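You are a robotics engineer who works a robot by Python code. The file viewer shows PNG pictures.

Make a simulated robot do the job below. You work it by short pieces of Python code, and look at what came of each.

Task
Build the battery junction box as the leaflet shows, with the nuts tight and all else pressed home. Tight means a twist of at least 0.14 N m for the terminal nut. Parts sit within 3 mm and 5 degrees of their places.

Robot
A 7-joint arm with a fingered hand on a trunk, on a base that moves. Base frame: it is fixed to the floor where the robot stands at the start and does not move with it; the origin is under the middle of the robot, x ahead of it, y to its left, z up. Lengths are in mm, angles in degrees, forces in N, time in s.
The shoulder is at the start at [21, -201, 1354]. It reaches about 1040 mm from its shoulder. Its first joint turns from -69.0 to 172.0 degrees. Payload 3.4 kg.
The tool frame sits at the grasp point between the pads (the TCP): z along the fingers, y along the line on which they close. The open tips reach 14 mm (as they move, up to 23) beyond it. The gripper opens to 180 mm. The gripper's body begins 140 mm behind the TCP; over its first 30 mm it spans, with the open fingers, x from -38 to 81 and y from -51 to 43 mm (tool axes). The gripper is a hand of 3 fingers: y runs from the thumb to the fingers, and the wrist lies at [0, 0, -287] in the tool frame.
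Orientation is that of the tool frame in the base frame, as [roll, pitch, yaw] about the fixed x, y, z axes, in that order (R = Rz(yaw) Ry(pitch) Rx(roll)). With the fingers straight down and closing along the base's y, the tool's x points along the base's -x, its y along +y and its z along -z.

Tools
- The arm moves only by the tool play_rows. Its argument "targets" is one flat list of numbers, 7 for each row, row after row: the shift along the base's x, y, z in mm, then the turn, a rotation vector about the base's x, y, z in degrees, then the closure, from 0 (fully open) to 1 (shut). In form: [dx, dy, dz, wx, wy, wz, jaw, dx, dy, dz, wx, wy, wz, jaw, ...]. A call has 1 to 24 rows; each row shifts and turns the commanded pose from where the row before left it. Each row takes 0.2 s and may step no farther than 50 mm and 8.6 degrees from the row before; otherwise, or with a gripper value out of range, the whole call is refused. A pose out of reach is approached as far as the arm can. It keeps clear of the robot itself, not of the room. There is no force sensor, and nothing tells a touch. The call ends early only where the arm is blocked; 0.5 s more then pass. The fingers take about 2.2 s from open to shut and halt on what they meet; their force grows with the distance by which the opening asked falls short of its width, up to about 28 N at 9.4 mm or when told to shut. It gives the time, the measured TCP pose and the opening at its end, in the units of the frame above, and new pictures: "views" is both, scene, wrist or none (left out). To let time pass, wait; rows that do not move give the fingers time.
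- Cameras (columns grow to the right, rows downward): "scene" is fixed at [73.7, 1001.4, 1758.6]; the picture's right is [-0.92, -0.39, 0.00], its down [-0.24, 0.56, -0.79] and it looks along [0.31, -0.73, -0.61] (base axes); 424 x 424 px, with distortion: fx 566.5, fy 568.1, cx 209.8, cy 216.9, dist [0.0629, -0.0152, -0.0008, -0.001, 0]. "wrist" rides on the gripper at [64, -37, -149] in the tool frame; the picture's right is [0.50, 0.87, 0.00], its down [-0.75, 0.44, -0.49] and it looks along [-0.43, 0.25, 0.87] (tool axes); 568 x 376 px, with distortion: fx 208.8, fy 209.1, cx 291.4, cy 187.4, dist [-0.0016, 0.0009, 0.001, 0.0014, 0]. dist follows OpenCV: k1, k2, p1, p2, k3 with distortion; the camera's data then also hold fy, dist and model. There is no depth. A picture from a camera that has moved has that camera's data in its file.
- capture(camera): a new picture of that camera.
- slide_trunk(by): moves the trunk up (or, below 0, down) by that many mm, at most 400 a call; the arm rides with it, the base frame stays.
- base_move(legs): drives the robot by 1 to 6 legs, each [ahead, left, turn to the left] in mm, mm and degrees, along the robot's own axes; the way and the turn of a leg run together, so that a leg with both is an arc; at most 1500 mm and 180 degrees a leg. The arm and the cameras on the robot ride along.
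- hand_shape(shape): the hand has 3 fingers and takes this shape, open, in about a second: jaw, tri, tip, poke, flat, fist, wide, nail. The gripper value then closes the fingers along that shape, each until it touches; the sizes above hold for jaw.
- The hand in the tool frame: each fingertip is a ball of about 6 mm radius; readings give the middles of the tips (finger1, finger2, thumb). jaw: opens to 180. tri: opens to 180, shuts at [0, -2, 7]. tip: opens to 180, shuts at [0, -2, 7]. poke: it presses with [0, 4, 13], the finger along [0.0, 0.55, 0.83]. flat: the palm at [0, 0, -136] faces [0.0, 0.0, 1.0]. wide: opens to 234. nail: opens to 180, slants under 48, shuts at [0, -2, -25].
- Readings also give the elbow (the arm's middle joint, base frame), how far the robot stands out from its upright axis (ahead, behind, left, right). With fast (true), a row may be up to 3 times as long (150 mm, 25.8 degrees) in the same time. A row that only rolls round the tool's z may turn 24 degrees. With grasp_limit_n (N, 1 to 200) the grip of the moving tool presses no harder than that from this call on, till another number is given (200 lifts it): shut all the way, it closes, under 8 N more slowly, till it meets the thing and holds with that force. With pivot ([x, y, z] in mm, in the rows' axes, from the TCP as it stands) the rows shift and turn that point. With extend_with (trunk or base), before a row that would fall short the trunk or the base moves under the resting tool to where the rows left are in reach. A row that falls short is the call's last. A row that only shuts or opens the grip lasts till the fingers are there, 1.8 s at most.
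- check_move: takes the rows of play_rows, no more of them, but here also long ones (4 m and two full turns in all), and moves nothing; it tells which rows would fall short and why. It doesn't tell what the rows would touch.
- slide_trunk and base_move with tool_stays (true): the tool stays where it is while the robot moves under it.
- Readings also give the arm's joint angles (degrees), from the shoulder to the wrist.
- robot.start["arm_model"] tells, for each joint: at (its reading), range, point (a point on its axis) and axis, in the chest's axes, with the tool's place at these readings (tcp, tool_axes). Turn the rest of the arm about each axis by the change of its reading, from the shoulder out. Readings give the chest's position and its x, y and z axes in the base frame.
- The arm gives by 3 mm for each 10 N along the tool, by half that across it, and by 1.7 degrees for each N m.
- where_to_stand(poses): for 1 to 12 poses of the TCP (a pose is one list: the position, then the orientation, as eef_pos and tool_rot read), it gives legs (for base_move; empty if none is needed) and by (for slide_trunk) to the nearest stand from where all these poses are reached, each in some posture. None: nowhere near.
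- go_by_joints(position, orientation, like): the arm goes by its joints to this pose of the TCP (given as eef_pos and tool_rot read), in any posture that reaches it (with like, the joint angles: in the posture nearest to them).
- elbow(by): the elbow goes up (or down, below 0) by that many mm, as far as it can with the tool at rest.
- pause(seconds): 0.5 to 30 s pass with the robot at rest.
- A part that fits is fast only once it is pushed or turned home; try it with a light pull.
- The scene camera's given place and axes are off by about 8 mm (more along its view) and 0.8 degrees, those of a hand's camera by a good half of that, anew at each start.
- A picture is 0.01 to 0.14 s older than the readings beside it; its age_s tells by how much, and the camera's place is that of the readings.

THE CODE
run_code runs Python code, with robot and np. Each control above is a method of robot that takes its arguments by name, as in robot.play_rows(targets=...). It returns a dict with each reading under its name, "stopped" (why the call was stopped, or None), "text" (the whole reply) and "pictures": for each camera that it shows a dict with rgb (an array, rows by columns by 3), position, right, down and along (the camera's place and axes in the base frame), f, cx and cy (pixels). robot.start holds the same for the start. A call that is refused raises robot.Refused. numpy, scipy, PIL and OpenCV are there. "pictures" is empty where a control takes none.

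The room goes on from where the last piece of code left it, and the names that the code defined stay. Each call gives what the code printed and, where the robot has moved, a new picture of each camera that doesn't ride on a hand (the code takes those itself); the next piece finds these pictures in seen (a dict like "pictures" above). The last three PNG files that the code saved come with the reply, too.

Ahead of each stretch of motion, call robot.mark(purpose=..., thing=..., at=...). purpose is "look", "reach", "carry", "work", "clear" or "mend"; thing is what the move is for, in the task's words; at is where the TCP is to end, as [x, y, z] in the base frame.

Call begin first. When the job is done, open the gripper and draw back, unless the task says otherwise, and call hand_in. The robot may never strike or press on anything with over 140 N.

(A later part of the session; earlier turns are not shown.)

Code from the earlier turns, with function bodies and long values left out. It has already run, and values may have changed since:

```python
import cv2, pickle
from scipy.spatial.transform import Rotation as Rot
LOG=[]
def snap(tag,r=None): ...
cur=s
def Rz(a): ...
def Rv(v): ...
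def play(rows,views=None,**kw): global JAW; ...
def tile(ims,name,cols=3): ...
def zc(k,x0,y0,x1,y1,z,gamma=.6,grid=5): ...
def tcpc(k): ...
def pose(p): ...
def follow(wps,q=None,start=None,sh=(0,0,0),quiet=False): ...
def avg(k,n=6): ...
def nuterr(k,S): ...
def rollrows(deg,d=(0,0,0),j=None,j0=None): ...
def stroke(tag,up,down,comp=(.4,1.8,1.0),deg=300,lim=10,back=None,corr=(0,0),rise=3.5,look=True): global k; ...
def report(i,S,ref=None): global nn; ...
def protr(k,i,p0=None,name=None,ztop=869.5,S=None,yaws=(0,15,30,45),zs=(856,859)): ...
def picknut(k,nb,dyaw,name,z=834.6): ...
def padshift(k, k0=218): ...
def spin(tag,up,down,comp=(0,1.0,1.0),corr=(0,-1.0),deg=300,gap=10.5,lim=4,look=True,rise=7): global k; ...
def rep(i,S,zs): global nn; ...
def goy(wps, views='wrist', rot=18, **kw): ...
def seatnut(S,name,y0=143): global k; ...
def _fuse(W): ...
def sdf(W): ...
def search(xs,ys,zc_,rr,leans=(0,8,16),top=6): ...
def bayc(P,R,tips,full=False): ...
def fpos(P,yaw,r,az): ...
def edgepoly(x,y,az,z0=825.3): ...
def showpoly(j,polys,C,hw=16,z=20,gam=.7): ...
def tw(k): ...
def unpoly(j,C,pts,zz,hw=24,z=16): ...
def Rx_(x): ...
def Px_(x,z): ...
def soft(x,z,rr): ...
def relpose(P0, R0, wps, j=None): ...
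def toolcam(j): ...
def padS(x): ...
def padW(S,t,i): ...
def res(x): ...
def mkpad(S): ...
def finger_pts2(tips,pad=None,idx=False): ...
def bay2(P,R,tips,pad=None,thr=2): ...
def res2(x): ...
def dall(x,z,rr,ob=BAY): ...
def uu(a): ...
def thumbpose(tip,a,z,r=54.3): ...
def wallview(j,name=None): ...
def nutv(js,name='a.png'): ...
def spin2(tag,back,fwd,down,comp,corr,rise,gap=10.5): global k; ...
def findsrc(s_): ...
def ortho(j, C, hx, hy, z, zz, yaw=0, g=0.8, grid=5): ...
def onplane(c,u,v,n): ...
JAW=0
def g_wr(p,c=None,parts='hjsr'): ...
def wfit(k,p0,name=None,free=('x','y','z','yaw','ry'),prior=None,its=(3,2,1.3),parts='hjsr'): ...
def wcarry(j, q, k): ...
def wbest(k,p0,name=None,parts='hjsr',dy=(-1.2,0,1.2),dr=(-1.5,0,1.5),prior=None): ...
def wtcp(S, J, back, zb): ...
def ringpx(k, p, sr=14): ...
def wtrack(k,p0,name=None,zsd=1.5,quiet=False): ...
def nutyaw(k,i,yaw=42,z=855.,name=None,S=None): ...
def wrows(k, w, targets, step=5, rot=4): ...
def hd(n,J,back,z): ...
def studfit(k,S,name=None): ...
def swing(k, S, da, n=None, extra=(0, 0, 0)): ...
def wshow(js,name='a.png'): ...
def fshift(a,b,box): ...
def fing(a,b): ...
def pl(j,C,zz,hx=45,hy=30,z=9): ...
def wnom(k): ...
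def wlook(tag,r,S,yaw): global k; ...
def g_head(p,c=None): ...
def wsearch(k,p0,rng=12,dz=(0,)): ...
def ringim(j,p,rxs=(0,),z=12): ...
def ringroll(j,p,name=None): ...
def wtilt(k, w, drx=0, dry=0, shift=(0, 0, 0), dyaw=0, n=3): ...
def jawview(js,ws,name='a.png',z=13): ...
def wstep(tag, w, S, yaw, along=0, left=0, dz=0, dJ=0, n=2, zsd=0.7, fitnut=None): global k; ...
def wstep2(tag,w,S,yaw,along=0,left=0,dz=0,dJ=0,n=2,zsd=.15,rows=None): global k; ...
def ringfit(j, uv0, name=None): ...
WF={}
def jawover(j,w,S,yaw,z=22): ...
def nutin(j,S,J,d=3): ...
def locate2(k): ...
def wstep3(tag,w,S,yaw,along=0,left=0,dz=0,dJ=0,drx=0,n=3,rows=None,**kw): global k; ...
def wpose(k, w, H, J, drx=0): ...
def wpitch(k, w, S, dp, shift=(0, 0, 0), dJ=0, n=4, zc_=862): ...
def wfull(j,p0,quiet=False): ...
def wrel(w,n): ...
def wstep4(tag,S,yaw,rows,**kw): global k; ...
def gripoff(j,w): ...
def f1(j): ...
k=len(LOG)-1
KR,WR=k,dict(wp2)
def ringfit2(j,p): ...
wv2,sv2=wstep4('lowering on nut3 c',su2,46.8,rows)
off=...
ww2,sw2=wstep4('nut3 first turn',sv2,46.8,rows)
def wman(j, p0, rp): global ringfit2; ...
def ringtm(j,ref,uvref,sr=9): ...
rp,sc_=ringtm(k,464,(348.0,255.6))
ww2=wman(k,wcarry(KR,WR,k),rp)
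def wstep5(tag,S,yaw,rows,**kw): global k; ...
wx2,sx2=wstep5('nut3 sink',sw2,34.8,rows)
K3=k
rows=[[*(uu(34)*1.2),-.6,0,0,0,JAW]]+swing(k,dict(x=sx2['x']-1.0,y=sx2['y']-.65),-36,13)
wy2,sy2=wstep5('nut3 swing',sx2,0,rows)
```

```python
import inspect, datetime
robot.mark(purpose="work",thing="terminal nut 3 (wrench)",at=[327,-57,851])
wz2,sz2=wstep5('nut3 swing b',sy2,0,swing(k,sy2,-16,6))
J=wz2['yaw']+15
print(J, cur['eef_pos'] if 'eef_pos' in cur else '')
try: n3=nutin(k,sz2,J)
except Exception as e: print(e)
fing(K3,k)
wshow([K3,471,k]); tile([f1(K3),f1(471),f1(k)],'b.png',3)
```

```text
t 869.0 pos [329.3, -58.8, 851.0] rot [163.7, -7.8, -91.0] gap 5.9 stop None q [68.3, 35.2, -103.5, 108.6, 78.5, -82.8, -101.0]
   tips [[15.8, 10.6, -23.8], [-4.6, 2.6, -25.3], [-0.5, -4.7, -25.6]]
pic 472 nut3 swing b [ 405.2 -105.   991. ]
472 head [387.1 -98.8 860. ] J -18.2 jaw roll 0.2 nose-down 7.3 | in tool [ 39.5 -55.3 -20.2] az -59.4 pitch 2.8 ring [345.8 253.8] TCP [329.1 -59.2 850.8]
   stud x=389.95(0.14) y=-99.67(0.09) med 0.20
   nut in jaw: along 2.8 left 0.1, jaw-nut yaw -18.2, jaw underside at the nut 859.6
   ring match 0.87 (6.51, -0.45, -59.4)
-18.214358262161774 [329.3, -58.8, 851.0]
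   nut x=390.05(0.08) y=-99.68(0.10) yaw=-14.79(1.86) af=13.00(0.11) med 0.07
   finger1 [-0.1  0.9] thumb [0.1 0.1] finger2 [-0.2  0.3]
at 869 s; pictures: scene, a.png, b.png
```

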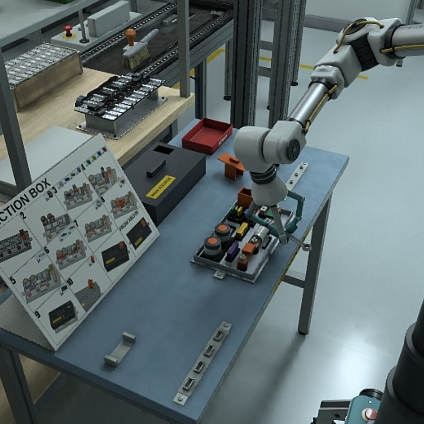

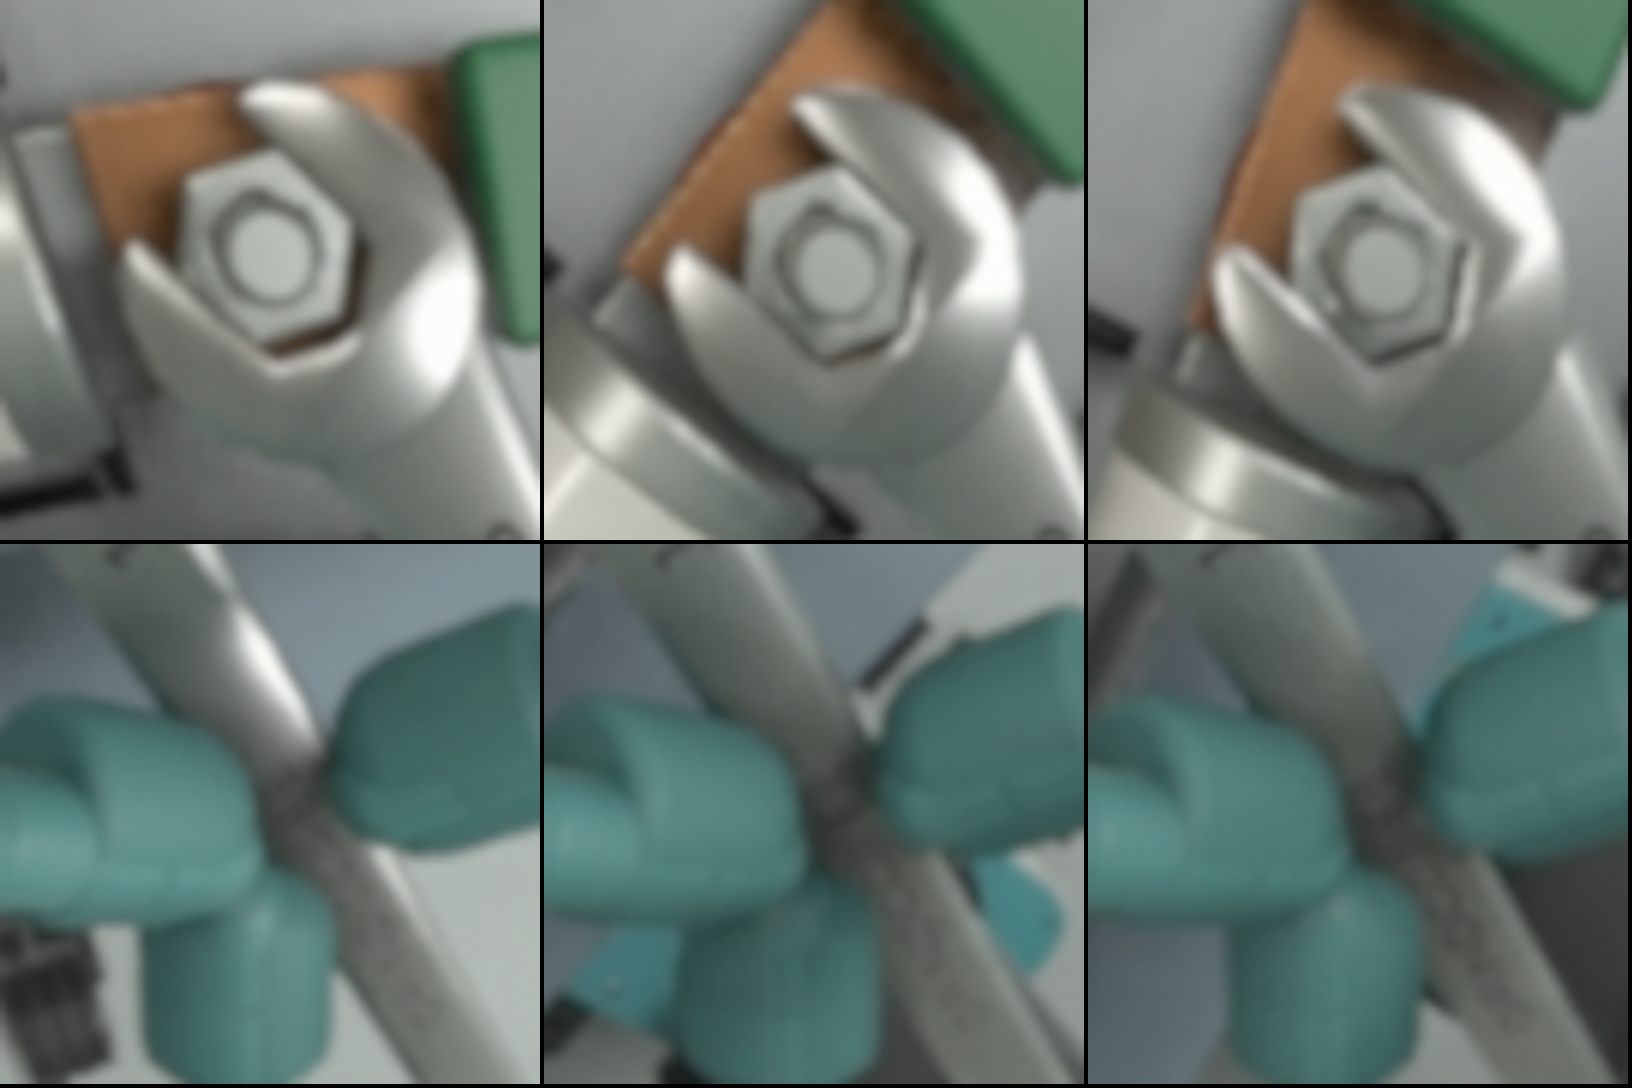

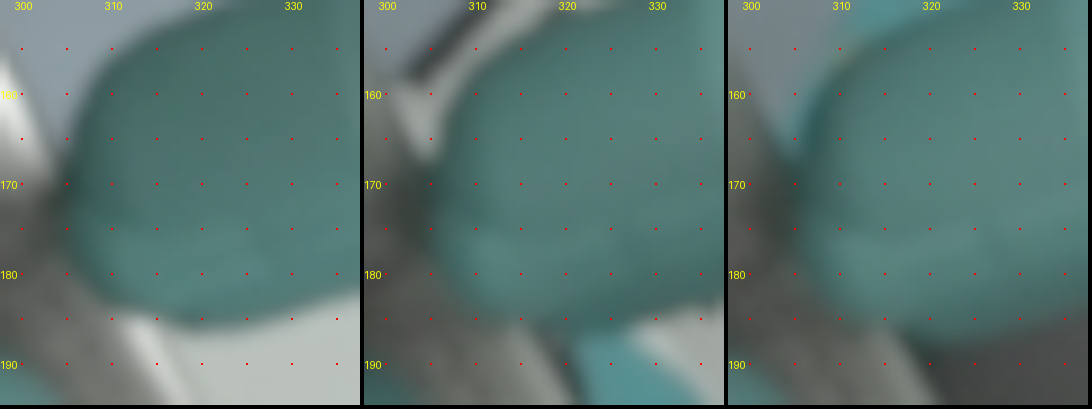

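```python
for s_ in ["'nut2 eased'","'off nut2'","'over nut3'","'just above nut3'","'lowering on nut3'","'sweep right on nut3'","'pitched over nut3'","'lowering on nut3 b'","'lowering on nut3 c'","'nut3 first turn'","'nut3 sink'","'nut3 swing'"]:
    o=findsrc(s_)
    for kk,t in o[:1]: print('#####',s_);print(t)
for j in range(456,473):
    if j in WF:
        w=WF[j];print(j,LOG[j]['tag'],np.round([w['x'],w['y'],w['z'],w['yaw']+15,w['rx'],w['ry']],1),gripoff(j,w))
```

```text
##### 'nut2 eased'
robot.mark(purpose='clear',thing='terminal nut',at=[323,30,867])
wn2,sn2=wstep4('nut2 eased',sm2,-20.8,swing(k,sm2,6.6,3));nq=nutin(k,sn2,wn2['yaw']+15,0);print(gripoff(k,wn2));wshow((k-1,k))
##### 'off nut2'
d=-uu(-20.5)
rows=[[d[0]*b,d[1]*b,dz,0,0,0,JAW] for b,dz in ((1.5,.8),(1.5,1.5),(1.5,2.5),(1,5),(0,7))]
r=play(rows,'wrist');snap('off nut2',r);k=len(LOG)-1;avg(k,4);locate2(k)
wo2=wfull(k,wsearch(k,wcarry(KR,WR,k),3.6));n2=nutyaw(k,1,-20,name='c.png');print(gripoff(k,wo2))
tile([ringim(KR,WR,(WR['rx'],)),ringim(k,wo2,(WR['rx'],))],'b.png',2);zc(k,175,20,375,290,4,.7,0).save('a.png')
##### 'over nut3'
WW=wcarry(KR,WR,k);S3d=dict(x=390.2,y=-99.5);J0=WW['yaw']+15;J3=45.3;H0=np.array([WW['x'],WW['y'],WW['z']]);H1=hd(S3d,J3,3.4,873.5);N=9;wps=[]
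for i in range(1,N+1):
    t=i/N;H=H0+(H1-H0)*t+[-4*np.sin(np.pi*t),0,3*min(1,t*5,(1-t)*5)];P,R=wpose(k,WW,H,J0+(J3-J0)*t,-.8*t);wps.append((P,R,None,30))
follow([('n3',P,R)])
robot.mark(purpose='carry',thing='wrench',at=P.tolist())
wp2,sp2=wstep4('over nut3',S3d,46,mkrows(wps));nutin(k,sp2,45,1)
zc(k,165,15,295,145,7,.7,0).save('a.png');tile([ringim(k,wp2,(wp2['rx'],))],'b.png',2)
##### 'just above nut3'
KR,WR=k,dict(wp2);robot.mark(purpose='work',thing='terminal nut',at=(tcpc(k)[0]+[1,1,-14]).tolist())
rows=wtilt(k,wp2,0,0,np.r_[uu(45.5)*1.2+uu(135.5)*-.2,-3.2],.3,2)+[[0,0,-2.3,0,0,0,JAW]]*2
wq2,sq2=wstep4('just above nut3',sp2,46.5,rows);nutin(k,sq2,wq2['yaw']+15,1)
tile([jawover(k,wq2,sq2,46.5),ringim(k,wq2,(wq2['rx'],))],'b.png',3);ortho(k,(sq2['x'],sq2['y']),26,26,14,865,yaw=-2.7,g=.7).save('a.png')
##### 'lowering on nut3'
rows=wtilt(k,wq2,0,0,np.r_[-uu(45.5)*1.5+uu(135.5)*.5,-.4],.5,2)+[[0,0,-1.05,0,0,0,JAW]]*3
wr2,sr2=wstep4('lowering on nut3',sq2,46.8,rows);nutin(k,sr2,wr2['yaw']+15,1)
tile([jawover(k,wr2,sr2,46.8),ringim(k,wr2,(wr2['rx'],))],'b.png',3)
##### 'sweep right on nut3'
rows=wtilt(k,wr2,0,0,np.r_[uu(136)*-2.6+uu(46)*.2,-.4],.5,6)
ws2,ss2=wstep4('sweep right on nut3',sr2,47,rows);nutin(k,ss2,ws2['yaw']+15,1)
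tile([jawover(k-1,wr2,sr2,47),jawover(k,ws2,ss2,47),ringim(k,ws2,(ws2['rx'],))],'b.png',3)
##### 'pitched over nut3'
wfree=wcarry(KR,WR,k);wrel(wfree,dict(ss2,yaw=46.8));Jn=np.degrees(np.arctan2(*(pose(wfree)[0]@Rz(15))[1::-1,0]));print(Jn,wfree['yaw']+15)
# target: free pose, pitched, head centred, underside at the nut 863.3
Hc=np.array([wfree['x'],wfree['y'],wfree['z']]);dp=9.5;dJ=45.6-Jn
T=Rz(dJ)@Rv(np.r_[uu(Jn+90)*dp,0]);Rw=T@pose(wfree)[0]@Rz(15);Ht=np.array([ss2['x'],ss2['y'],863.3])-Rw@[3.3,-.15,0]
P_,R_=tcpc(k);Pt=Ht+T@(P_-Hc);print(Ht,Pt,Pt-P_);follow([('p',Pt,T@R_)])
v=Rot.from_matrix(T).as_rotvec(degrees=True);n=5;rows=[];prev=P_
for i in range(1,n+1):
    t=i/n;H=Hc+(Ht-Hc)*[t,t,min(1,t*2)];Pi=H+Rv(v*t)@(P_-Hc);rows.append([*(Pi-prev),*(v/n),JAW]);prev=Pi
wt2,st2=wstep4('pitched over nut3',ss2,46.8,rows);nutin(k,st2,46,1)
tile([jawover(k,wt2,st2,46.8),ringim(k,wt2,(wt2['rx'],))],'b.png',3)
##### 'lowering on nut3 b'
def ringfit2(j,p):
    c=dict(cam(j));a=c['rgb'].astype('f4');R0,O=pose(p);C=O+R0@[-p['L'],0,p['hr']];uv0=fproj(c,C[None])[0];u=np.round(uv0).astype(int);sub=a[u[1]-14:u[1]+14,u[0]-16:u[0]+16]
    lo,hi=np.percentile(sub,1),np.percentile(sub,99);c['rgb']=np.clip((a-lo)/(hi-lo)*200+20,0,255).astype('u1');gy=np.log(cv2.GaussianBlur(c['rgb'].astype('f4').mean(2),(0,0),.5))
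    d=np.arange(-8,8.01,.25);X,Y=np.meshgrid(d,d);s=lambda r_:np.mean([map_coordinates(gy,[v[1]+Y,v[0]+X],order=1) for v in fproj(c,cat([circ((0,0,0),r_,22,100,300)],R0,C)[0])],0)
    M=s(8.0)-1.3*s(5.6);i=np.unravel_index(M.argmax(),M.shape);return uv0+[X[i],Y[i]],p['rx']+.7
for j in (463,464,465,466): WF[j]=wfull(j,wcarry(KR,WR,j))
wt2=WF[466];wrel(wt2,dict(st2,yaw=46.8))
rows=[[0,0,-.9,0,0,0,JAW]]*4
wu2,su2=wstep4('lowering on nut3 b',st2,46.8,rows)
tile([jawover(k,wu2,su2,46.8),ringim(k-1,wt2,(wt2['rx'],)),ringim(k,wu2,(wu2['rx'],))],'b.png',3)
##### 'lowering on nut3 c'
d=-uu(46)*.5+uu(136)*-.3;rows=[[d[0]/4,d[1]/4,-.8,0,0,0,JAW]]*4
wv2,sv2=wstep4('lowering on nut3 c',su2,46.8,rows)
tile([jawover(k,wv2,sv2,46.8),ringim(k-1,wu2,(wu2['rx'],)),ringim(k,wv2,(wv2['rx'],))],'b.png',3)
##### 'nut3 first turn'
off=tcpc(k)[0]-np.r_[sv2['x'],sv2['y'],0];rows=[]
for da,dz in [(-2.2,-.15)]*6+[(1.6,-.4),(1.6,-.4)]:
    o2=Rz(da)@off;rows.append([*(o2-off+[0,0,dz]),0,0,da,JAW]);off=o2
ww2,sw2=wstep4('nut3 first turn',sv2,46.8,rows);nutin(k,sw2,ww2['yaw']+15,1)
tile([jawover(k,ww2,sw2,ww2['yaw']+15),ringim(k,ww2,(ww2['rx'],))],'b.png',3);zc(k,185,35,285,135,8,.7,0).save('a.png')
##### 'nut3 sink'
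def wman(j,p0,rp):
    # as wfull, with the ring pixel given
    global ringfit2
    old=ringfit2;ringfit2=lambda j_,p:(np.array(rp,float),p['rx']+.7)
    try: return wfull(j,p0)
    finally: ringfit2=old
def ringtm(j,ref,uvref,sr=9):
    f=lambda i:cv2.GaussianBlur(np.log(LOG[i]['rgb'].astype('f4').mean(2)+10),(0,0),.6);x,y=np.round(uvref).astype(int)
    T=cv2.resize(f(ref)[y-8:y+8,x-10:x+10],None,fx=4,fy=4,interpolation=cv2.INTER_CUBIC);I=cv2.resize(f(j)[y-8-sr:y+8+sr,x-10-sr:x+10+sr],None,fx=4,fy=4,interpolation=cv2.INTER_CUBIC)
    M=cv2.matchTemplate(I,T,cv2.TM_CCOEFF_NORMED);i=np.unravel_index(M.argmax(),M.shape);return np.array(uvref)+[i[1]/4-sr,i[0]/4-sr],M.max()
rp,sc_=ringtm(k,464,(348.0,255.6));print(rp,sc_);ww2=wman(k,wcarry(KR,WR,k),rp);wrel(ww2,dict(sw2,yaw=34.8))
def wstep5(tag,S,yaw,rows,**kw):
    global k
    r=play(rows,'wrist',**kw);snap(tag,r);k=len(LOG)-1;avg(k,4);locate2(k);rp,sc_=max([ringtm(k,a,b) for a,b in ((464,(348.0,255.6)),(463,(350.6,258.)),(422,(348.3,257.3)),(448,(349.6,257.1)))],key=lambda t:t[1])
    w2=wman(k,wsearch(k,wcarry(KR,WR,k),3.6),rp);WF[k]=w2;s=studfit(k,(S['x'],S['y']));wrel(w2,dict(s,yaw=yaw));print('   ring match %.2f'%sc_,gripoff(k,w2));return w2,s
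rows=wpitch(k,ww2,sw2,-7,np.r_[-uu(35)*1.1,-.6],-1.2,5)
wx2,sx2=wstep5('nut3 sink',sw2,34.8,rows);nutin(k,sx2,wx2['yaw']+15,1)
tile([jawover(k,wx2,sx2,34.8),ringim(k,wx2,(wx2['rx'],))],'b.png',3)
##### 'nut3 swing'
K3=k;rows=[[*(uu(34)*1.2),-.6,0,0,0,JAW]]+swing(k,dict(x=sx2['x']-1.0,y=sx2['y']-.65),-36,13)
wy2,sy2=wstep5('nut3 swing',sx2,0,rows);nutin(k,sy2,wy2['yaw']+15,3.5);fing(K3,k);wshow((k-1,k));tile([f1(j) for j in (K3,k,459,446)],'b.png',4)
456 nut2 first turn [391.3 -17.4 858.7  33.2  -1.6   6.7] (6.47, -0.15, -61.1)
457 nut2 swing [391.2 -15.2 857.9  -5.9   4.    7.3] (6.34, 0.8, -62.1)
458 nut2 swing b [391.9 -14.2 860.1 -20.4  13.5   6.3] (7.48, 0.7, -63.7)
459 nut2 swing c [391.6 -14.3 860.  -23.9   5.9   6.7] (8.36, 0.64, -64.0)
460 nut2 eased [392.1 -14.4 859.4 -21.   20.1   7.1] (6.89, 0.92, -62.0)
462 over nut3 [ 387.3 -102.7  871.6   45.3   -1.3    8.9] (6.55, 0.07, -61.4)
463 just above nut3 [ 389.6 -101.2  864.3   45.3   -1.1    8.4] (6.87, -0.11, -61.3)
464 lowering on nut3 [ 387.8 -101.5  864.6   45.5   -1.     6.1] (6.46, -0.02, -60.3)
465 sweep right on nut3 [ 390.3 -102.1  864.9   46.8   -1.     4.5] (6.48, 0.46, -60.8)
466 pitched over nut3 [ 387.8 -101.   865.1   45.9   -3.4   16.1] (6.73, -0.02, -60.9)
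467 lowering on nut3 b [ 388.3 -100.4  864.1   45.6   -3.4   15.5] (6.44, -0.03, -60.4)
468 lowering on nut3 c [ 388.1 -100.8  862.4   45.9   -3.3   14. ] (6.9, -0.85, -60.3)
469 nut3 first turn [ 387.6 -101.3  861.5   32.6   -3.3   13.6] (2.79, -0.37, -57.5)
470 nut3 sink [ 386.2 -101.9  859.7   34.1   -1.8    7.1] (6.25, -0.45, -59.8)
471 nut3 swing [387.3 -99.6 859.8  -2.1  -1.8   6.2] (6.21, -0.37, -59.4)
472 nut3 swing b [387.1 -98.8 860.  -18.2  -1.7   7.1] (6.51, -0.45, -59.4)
at 869 s; pictures: none, as the robot has not moved
```

```python
robot.mark(purpose="work",thing="terminal nut",at=[334,-52,851])
wa3,sa3=wstep5('nut3 swing c',sz2,-21,swing(k,dict(x=390.1,y=-99.7),-6,3))
n3=nutin(k,sa3,wa3['yaw']+15)
fing(K3,k)
wshow([471,472,k]); tile([f1(K3),f1(472),f1(k)],'b.png',3)
```

```text
t 870.2 pos [333.9, -52.3, 849.4] rot [163.5, -7.6, -97.2] gap 5.9 stop None q [67.6, 35.0, -102.1, 107.1, 79.8, -82.1, -96.6]
   tips [[14.5, 9.6, -24.4], [-6.6, 3.5, -24.8], [-0.5, -4.7, -25.6]]
pic 473 nut3 swing c [ 404.8 -107.   990.3]
473 head [387.3 -98.7 859.9] J -24.7 jaw roll 0.2 nose-down 6.8 | in tool [ 40.2 -55.1 -21. ] az -58.9 pitch 3.4 ring [345.3 254. ] TCP [333.9 -52.4 850.1]
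   stud x=390.20(0.13) y=-99.93(0.10) med 0.18
   nut in jaw: along 2.9 left 0.1, jaw-nut yaw -3.7, jaw underside at the nut 859.5
   ring match 0.88 (6.64, -0.21, -58.9)
   nut x=389.64(0.09) y=-99.68(0.10) yaw=-21.97(1.97) af=14.25(0.12) med 0.13
   finger1 [-0.   1.9] thumb [-0.3 -0. ] finger2 [-0.4  0.3]
at 870 s; pictures: scene, a.png, b.png
```

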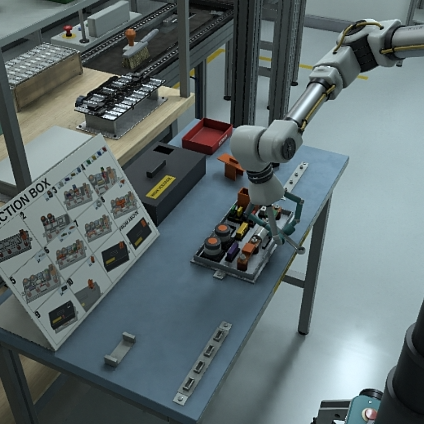

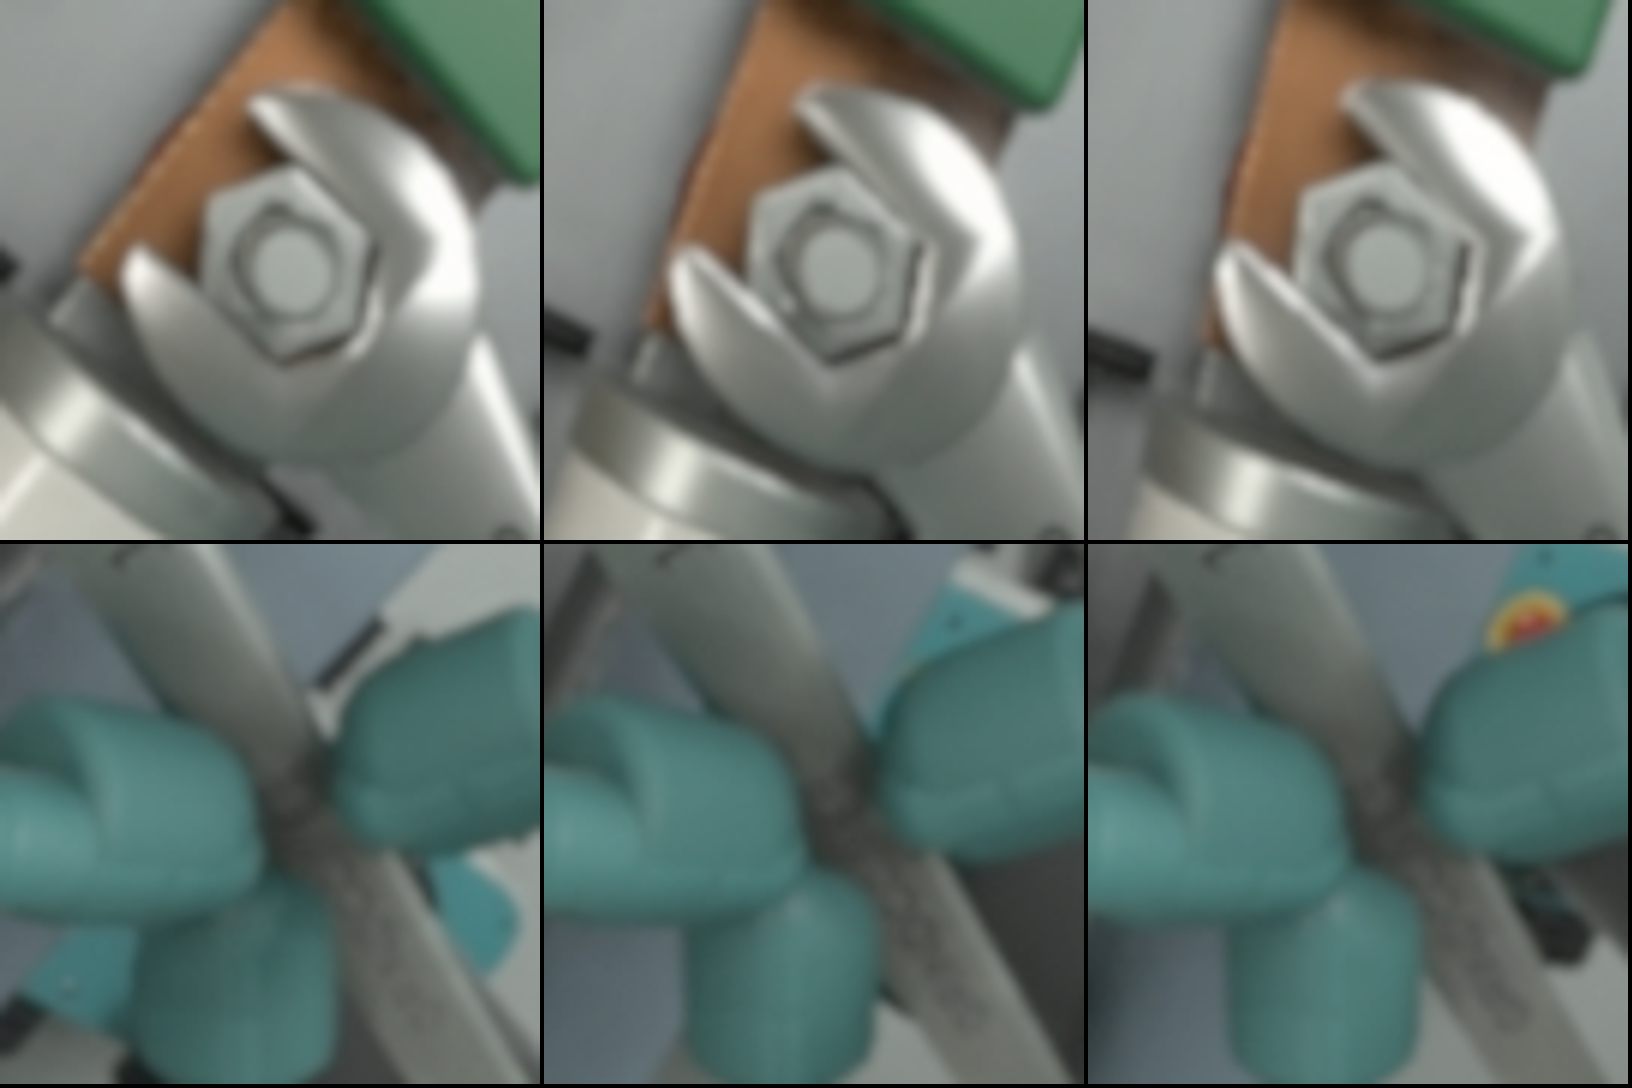

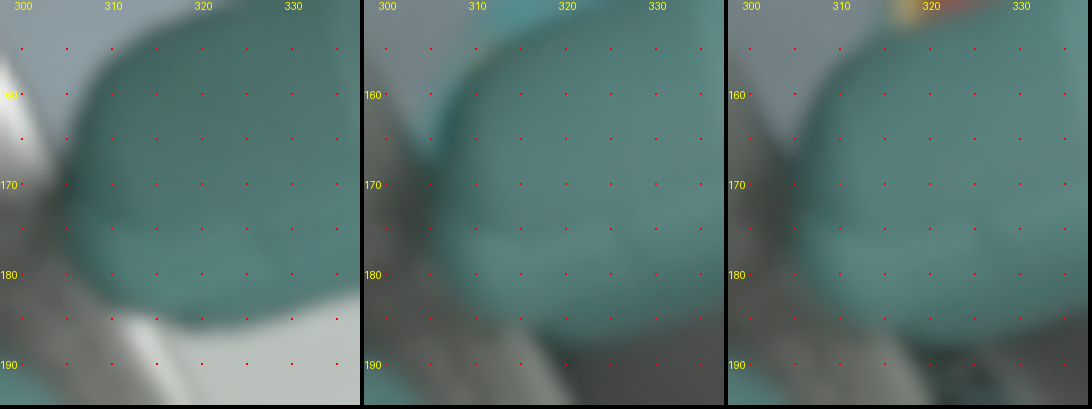

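```python
robot.mark(purpose="work",thing="terminal nut",at=[325,-125,868])
rows=swing(k,dict(x=390.1,y=-99.7),3.4,2)
d=-uu(-21.3)
rows+=[[d[0]*b,d[1]*b,dz,0,0,0,JAW] for b,dz in ((1.2,.8),(1.2,1.5),(1.0,2.5),(.5,4),(0,5))]
wb3,sb3=wstep5('off nut3',sa3,-21,rows)
n3=nutin(k,sb3,-21,0)
tile([ringim(KR,WR,(WR['rx'],)),ringim(k,wb3,(WR['rx'],))],'b.png',2);zc(k,175,20,375,290,4,.7,0).save('a.png')
```

```text
t 872.2 pos [328.3, -54.5, 865.6] rot [163.4, -7.6, -93.8] gap 5.9 stop None q [68.7, 35.9, -102.0, 110.0, 80.0, -83.7, -98.1]
   tips [[15.5, 8.9, -25.6], [-5.0, 2.5, -25.0], [-0.5, -4.7, -25.6]]
pic 474 off nut3 [ 402.  -105.9 1003.6]
474 head [382.9 -97.1 862.7] J -21.0 jaw roll 2.7 nose-down 16.4 | in tool [ 37.6 -57.   -9.9] az -61.7 pitch -6.0 ring [352.6 263.5] TCP [328.  -55.3 864.6]
   stud x=390.31(0.12) y=-99.93(0.10) med 0.15
   nut in jaw: along 8.1 left -0.0, jaw-nut yaw 0.4, jaw underside at the nut 860.4
   ring match 0.79 (6.65, 0.91, -61.7)
   nut x=390.30(0.09) y=-100.12(0.11) yaw=-21.93(2.57) af=13.06(0.12) med 0.09
at 872 s; pictures: scene, b.png, a.png
```

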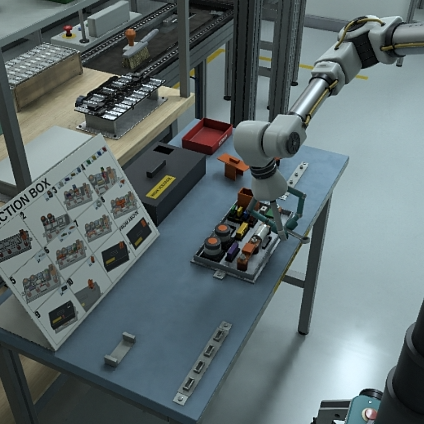

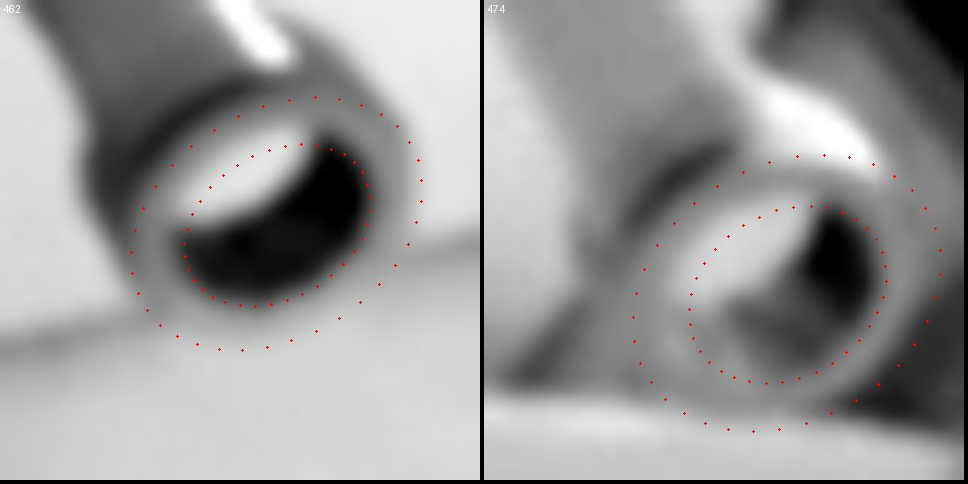

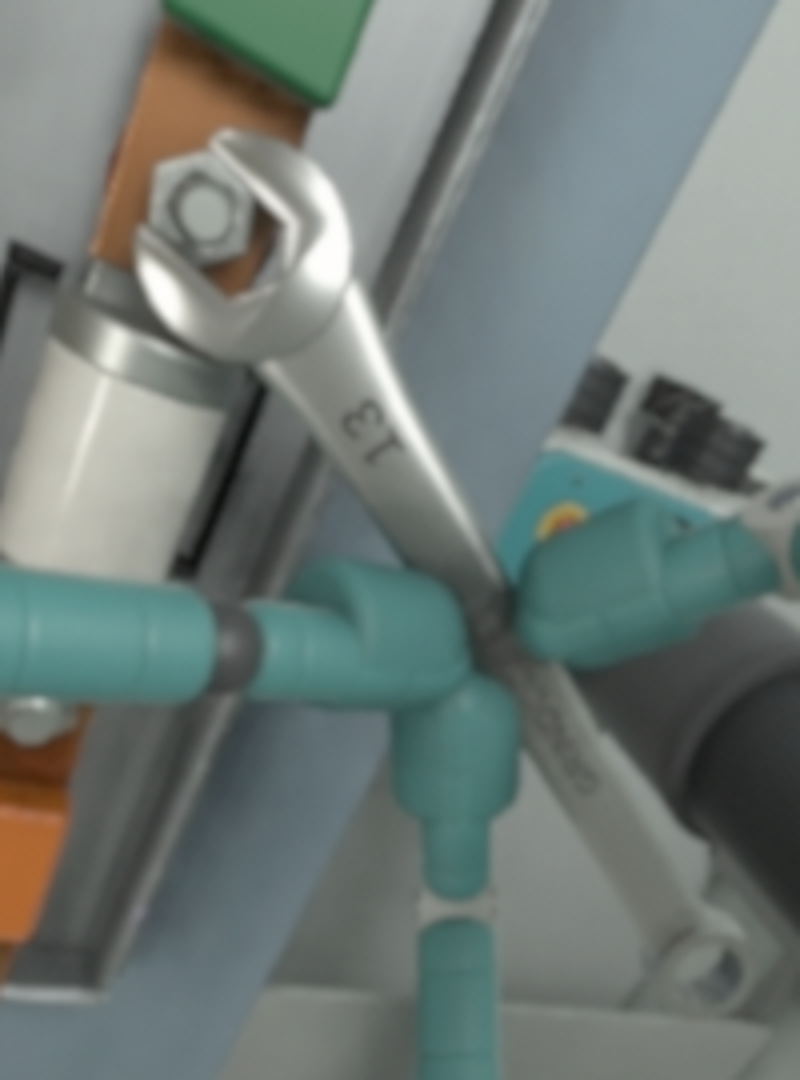

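```python
rows=[[d[0]*b,d[1]*b,dz,0,0,0,JAW] for b,dz in ((2,0),(2,0),(2,.3),(2,.7))]
wc3,sc3=wstep5('off nut3 b',sb3,-21.5,rows)
n3=nutyaw(k,2,-21,name='c.png')
tile([ringim(KR,WR,(WR['rx'],)),ringim(k,wc3,(WR['rx'],))],'b.png',2);zc(k,175,20,375,290,4,.7,0).save('a.png')
```

```text
t 873.4 pos [320.0, -53.4, 864.8] rot [163.4, -7.7, -93.8] gap 5.9 stop None q [68.5, 36.1, -102.1, 111.4, 79.5, -83.7, -96.8]
   tips [[15.5, 8.9, -25.6], [-5.0, 2.5, -25.0], [-0.5, -4.7, -25.6]]
pic 475 off nut3 b [ 394.6 -102.3 1005.5]
475 head [375.1 -94.  865.4] J -20.8 jaw roll 2.2 nose-down 14.7 | in tool [ 37.5 -56.9 -11.9] az -61.4 pitch -4.2 ring [351.6 261.8] TCP [319.8 -52.4 865.3]
   stud x=390.23(0.07) y=-99.74(0.08) med 0.06
   nut in jaw: along 16.8 left -0.1, jaw-nut yaw 1.0, jaw underside at the nut 861.1
   ring match 0.83 (6.37, 0.4, -61.4)
475 x=390.32(0.06) y=-99.95(0.08) yaw=-20.87(1.69) af=13.05(0.10) med 0.12
at 873 s; pictures: scene, c.png, b.png, a.png
```

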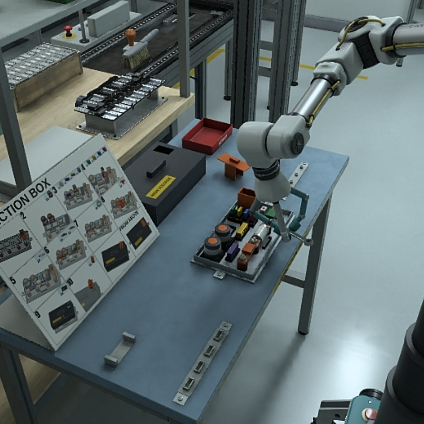

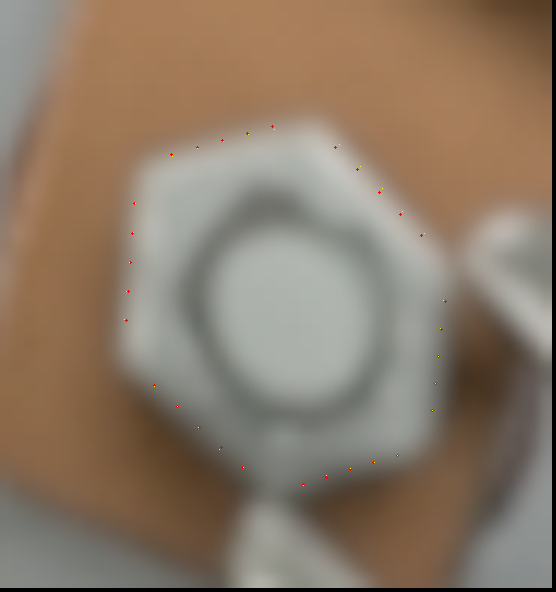

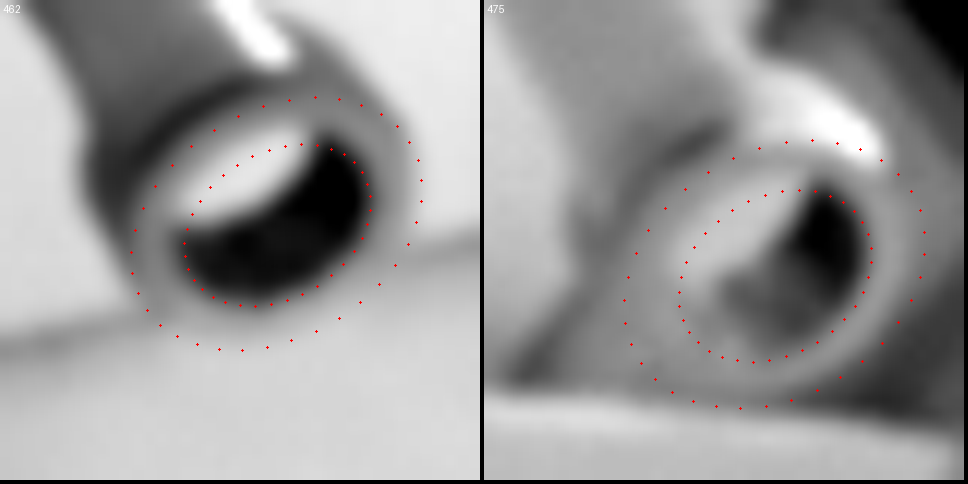

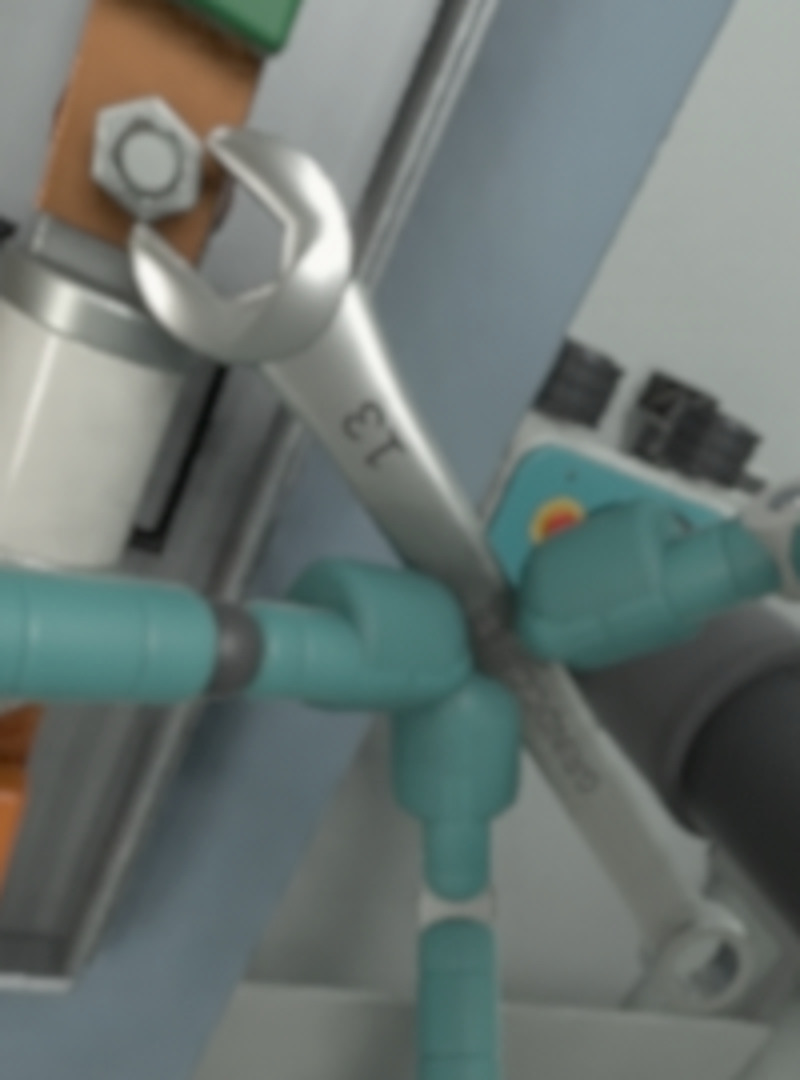

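```python
KR,WR=k,dict(wc3)
S3e=dict(x=390.3,y=-99.8)
def jawframe(w):
    Rw=pose(w)[0]@Rz(15);return Rw,np.array([w['x'],w['y'],w['z']])
def wtarget(k,w,S,J,nose,along,left,under,roll=0):
    # TCP pose that puts the jaw at azimuth J, nose-down 'nose', with the stud at (along,left) and underside 'under' at the stud
    Rw,Hc=jawframe(w);Rt=Rz(J)@Rv([0,nose,0])@Rv([roll,0,0]);T=Rt@Rw.T
    Ht=np.array([S['x'],S['y'],under])-Rt@[along,left,0];P_,R_=tcpc(k);return Ht+T@(P_-Hc),T@R_
def rows_to(k,poses):
    P0,R0=tcpc(k);rows=[]
    for P,R in poses:
        v=Rot.from_matrix(R@R0.T).as_rotvec(degrees=True);rows.append([*(P-P0),*v,JAW]);P0,R0=P,R
    return rows
Rw,Hc=jawframe(wc3);J0=np.degrees(np.arctan2(Rw[1,0],Rw[0,0]));print(J0)
N=9;poses=[]
for i in range(1,N+1):
    t=i/N;s=np.clip((t-.35)/.65,0,1)
    poses.append(wtarget(k,wc3,S3e,J0+(38-J0)*t,14.7-1.7*t,16.8+(3.3-16.8)*s,0,861.1+6.5*min(1,t*3)-1.8*s**2,2.2*(1-t)))
rows=rows_to(k,poses);print(np.round(rows,1));follow([('n3',*poses[-1])])
```

```text
-20.549451859239653
[[-4.9 -8.5  1.7 -0.3 -0.1  6.6  1. ]
 [-4.  -8.9  1.8 -0.3 -0.1  6.6  1. ]
 [-2.9 -9.3  1.8 -0.3 -0.2  6.6  1. ]
 [ 0.  -9.4 -0.9 -0.2 -0.2  6.6  1. ]
 [ 1.4 -9.  -1.  -0.2 -0.2  6.6  1. ]
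 [ 2.4 -8.5 -1.1 -0.2 -0.2  6.6  1. ]
 [ 3.2 -8.  -1.2 -0.2 -0.3  6.6  1. ]
 [ 4.  -7.3 -1.3 -0.1 -0.3  6.6  1. ]
 [ 4.7 -6.6 -1.4 -0.1 -0.3  6.6  1. ]]
  n3           [  74.   41. -118.  123.   58.  -85. -141.] err 0.0
at 873 s; pictures: none, as the robot has not moved
```

```python
robot.mark(purpose="work",thing="terminal nut",at=poses[-1][0].tolist())
wd3,sd3=wstep5('over nut3 again',S3e,39,rows);n3=nutin(k,sd3,39,0)
tile([jawover(k,wd3,sd3,39),ringim(k,wd3,(wd3['rx'],))],'b.png',3);ortho(k,(sd3['x'],sd3['y']),26,26,14,865,yaw=-2.7,g=.7).save('a.png')
```

```text
t 875.7 pos [323.7, -126.3, 862.9] rot [164.3, -10.1, -34.8] gap 5.9 stop None q [74.0, 39.9, -117.4, 123.1, 58.5, -86.0, -140.8]
   tips [[15.5, 8.9, -25.6], [-5.0, 2.5, -25.0], [-0.5, -4.7, -25.6]]
pic 476 over nut3 again [ 399.5  -88.  1007.1]
476 head [ 388.5 -100.7  864.7] J 38.0 jaw roll 0.0 nose-down 12.9 | in tool [ 37.7 -56.7 -12.3] az -61.3 pitch -4.0 ring [351.4 262.2] TCP [ 324.4 -126.8  861.5]
   stud x=390.57(0.10) y=-99.60(0.16) med 0.15
   nut in jaw: along 3.1 left -0.4, jaw-nut yaw -1.0, jaw underside at the nut 864.1
   ring match 0.97 (6.51, 0.41, -61.3)
   nut x=390.36(0.15) y=-100.24(0.13) yaw=39.69(3.00) af=13.58(0.21) med 0.22
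at 876 s; pictures: scene, b.png, a.png
```

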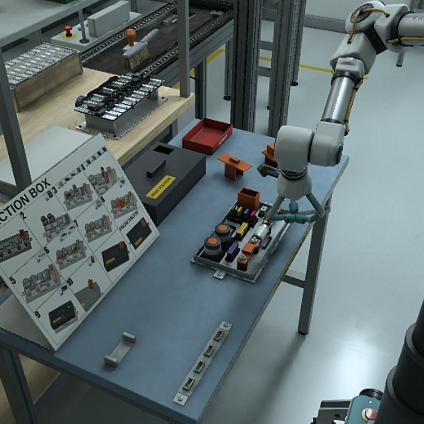

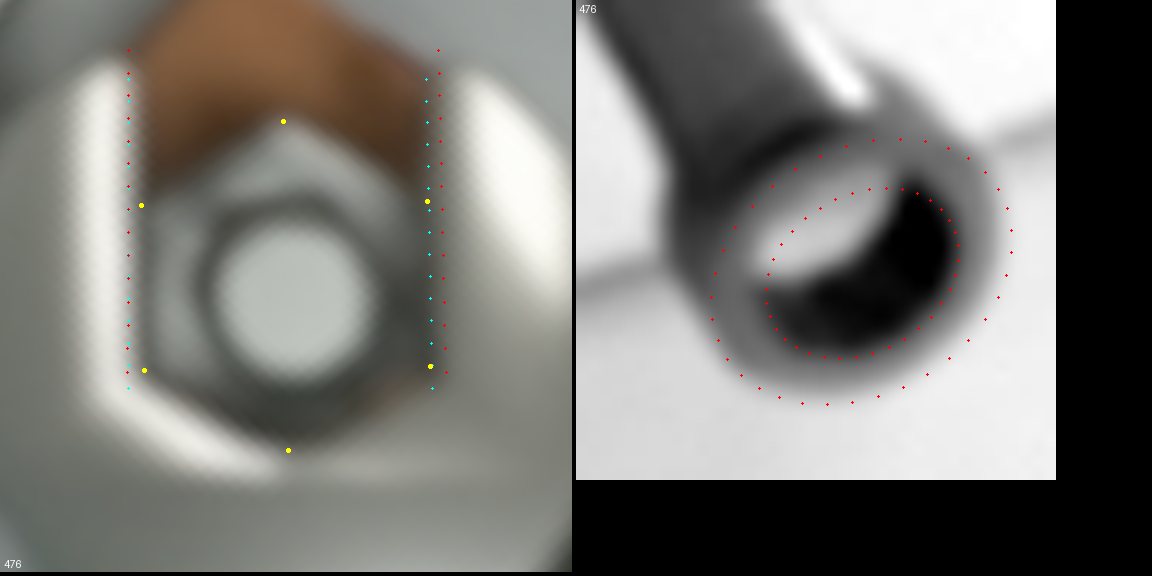

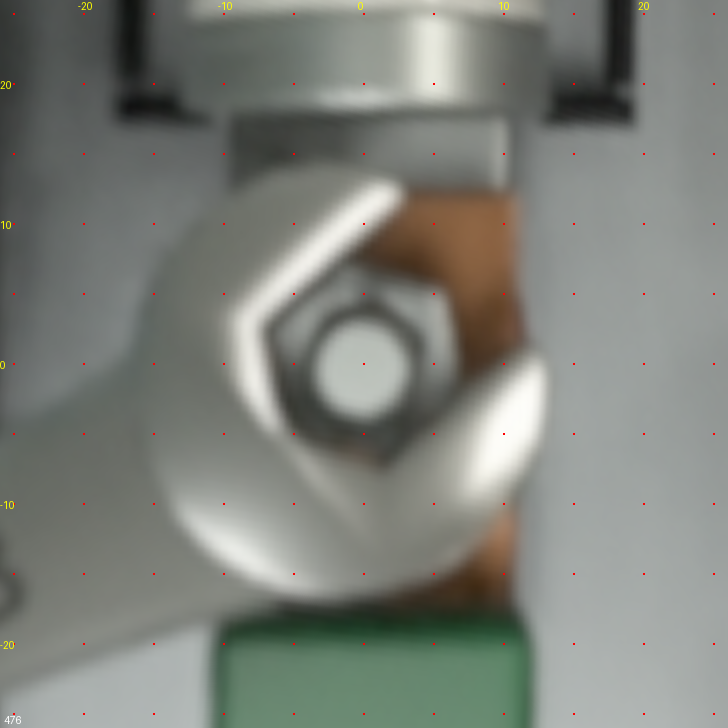

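```python
dd=-uu(38)*.8+uu(128)*-.2
rows=[[dd[0]/2,dd[1]/2,-.9,0,0,0,JAW]]*2+[[0,0,-.9,0,0,0,JAW]]*4
we3,se3=wstep5('lowering on nut3 again',sd3,39,rows);n3=nutin(k,se3,39,0)
tile([jawover(k,we3,se3,39),ringim(k,we3,(we3['rx'],))],'b.png',3);ortho(k,(se3['x'],se3['y']),26,26,14,865,yaw=-2.7,g=.7).save('a.png')
```

```text
t 877.2 pos [322.6, -129.7, 858.6] rot [164.3, -10.2, -34.8] gap 6.0 stop None q [73.5, 39.9, -117.8, 122.7, 57.9, -85.6, -140.8]
   tips [[15.5, 8.9, -25.6], [-5.0, 2.5, -25.0], [-0.5, -4.7, -25.6]]
pic 477 lowering on nut3 again [ 398.6  -89.8 1000.4]
477 head [ 387.  -101.9  861.7] J 38.4 jaw roll -0.7 nose-down 10.7 | in tool [ 37.6 -56.1 -14.9] az -61.1 pitch -1.7 ring [350.6 260. ] TCP [ 323.4 -128.4  855.8]
   stud x=390.46(0.09) y=-99.40(0.08) med 0.11
   nut in jaw: along 4.3 left -0.1, jaw-nut yaw -0.6, jaw underside at the nut 860.9
   ring match 0.98 (6.48, -0.49, -61.1)
   nut x=390.59(0.17) y=-99.83(0.19) yaw=38.02(2.43) af=12.88(0.25) med 0.04
at 877 s; pictures: scene, b.png, a.png
```

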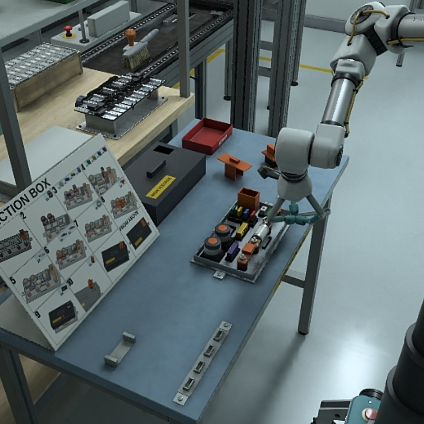

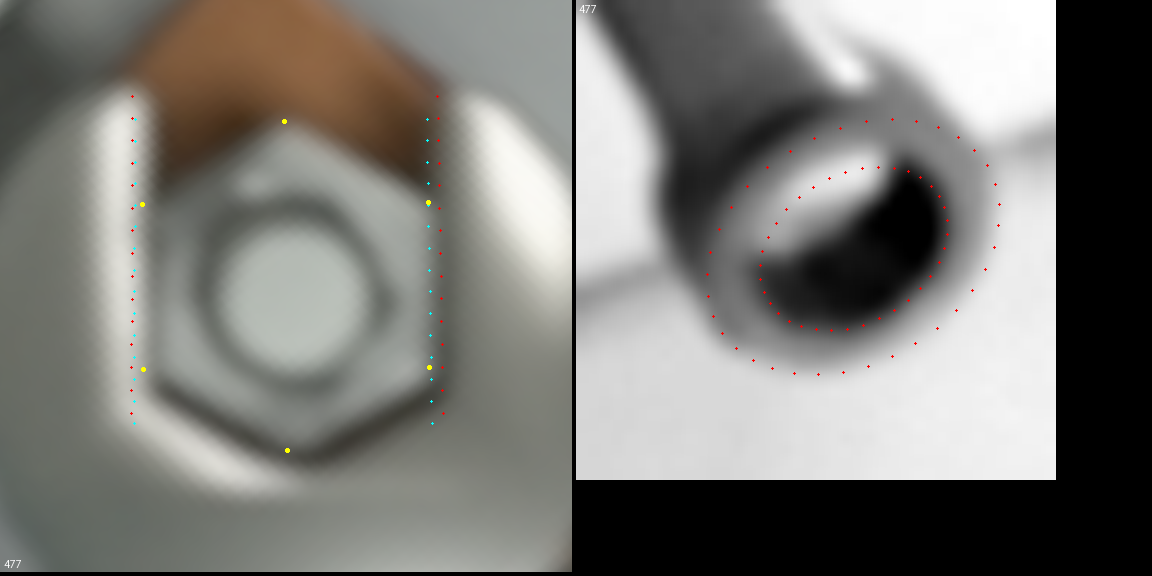

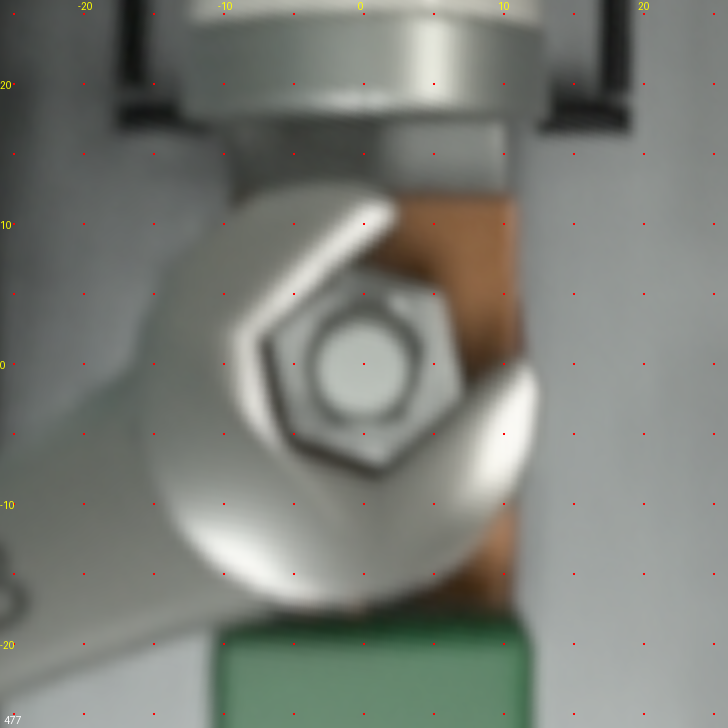

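```python
off=tcpc(k)[0]-np.r_[se3['x'],se3['y'],0];rows=[]
for da,dz in [(-2.2,-.1)]*6+[(1.6,-.4),(1.6,-.4)]:
    o2=Rz(da)@off;rows.append([*(o2-off+[0,0,dz]+np.r_[uu(33)*.08,0]),0,0,da,JAW]);off=o2
wf3,sf3=wstep5('nut3 second bite',se3,29,rows);n3=nutin(k,sf3,wf3['yaw']+15,1)
tile([jawover(k,wf3,sf3,wf3['yaw']+15),ringim(k,wf3,(wf3['rx'],))],'b.png',3);zc(k,185,35,285,135,8,.7,0).save('a.png')
```

```text
t 879.5 pos [318.9, -115.9, 855.4] rot [164.6, -10.2, -45.0] gap 5.9 stop None q [72.6, 38.3, -115.6, 120.5, 62.1, -85.9, -132.4]
   tips [[15.5, 8.9, -25.6], [-5.0, 2.5, -25.0], [-0.5, -4.7, -25.6]]
pic 478 nut3 second bite [399.7 -89.4 999.4]
478 head [ 386.8 -101.2  857.6] J 28.0 jaw roll -0.2 nose-down 11.9 | in tool [ 37.6 -56.3 -13.1] az -61.3 pitch -3.3 ring [350.8 261.5] TCP [ 319.5 -115.5  853.2]
   stud x=390.55(0.14) y=-99.17(0.12) med 0.23
   nut in jaw: along 3.4 left 0.1, jaw-nut yaw -1.0, jaw underside at the nut 856.8
   ring match 0.95 (6.59, -0.14, -61.3)
   nut x=390.57(0.11) y=-99.51(0.11) yaw=27.43(2.15) af=12.85(0.15) med 0.05
at 879 s; pictures: scene, b.png, a.png
```

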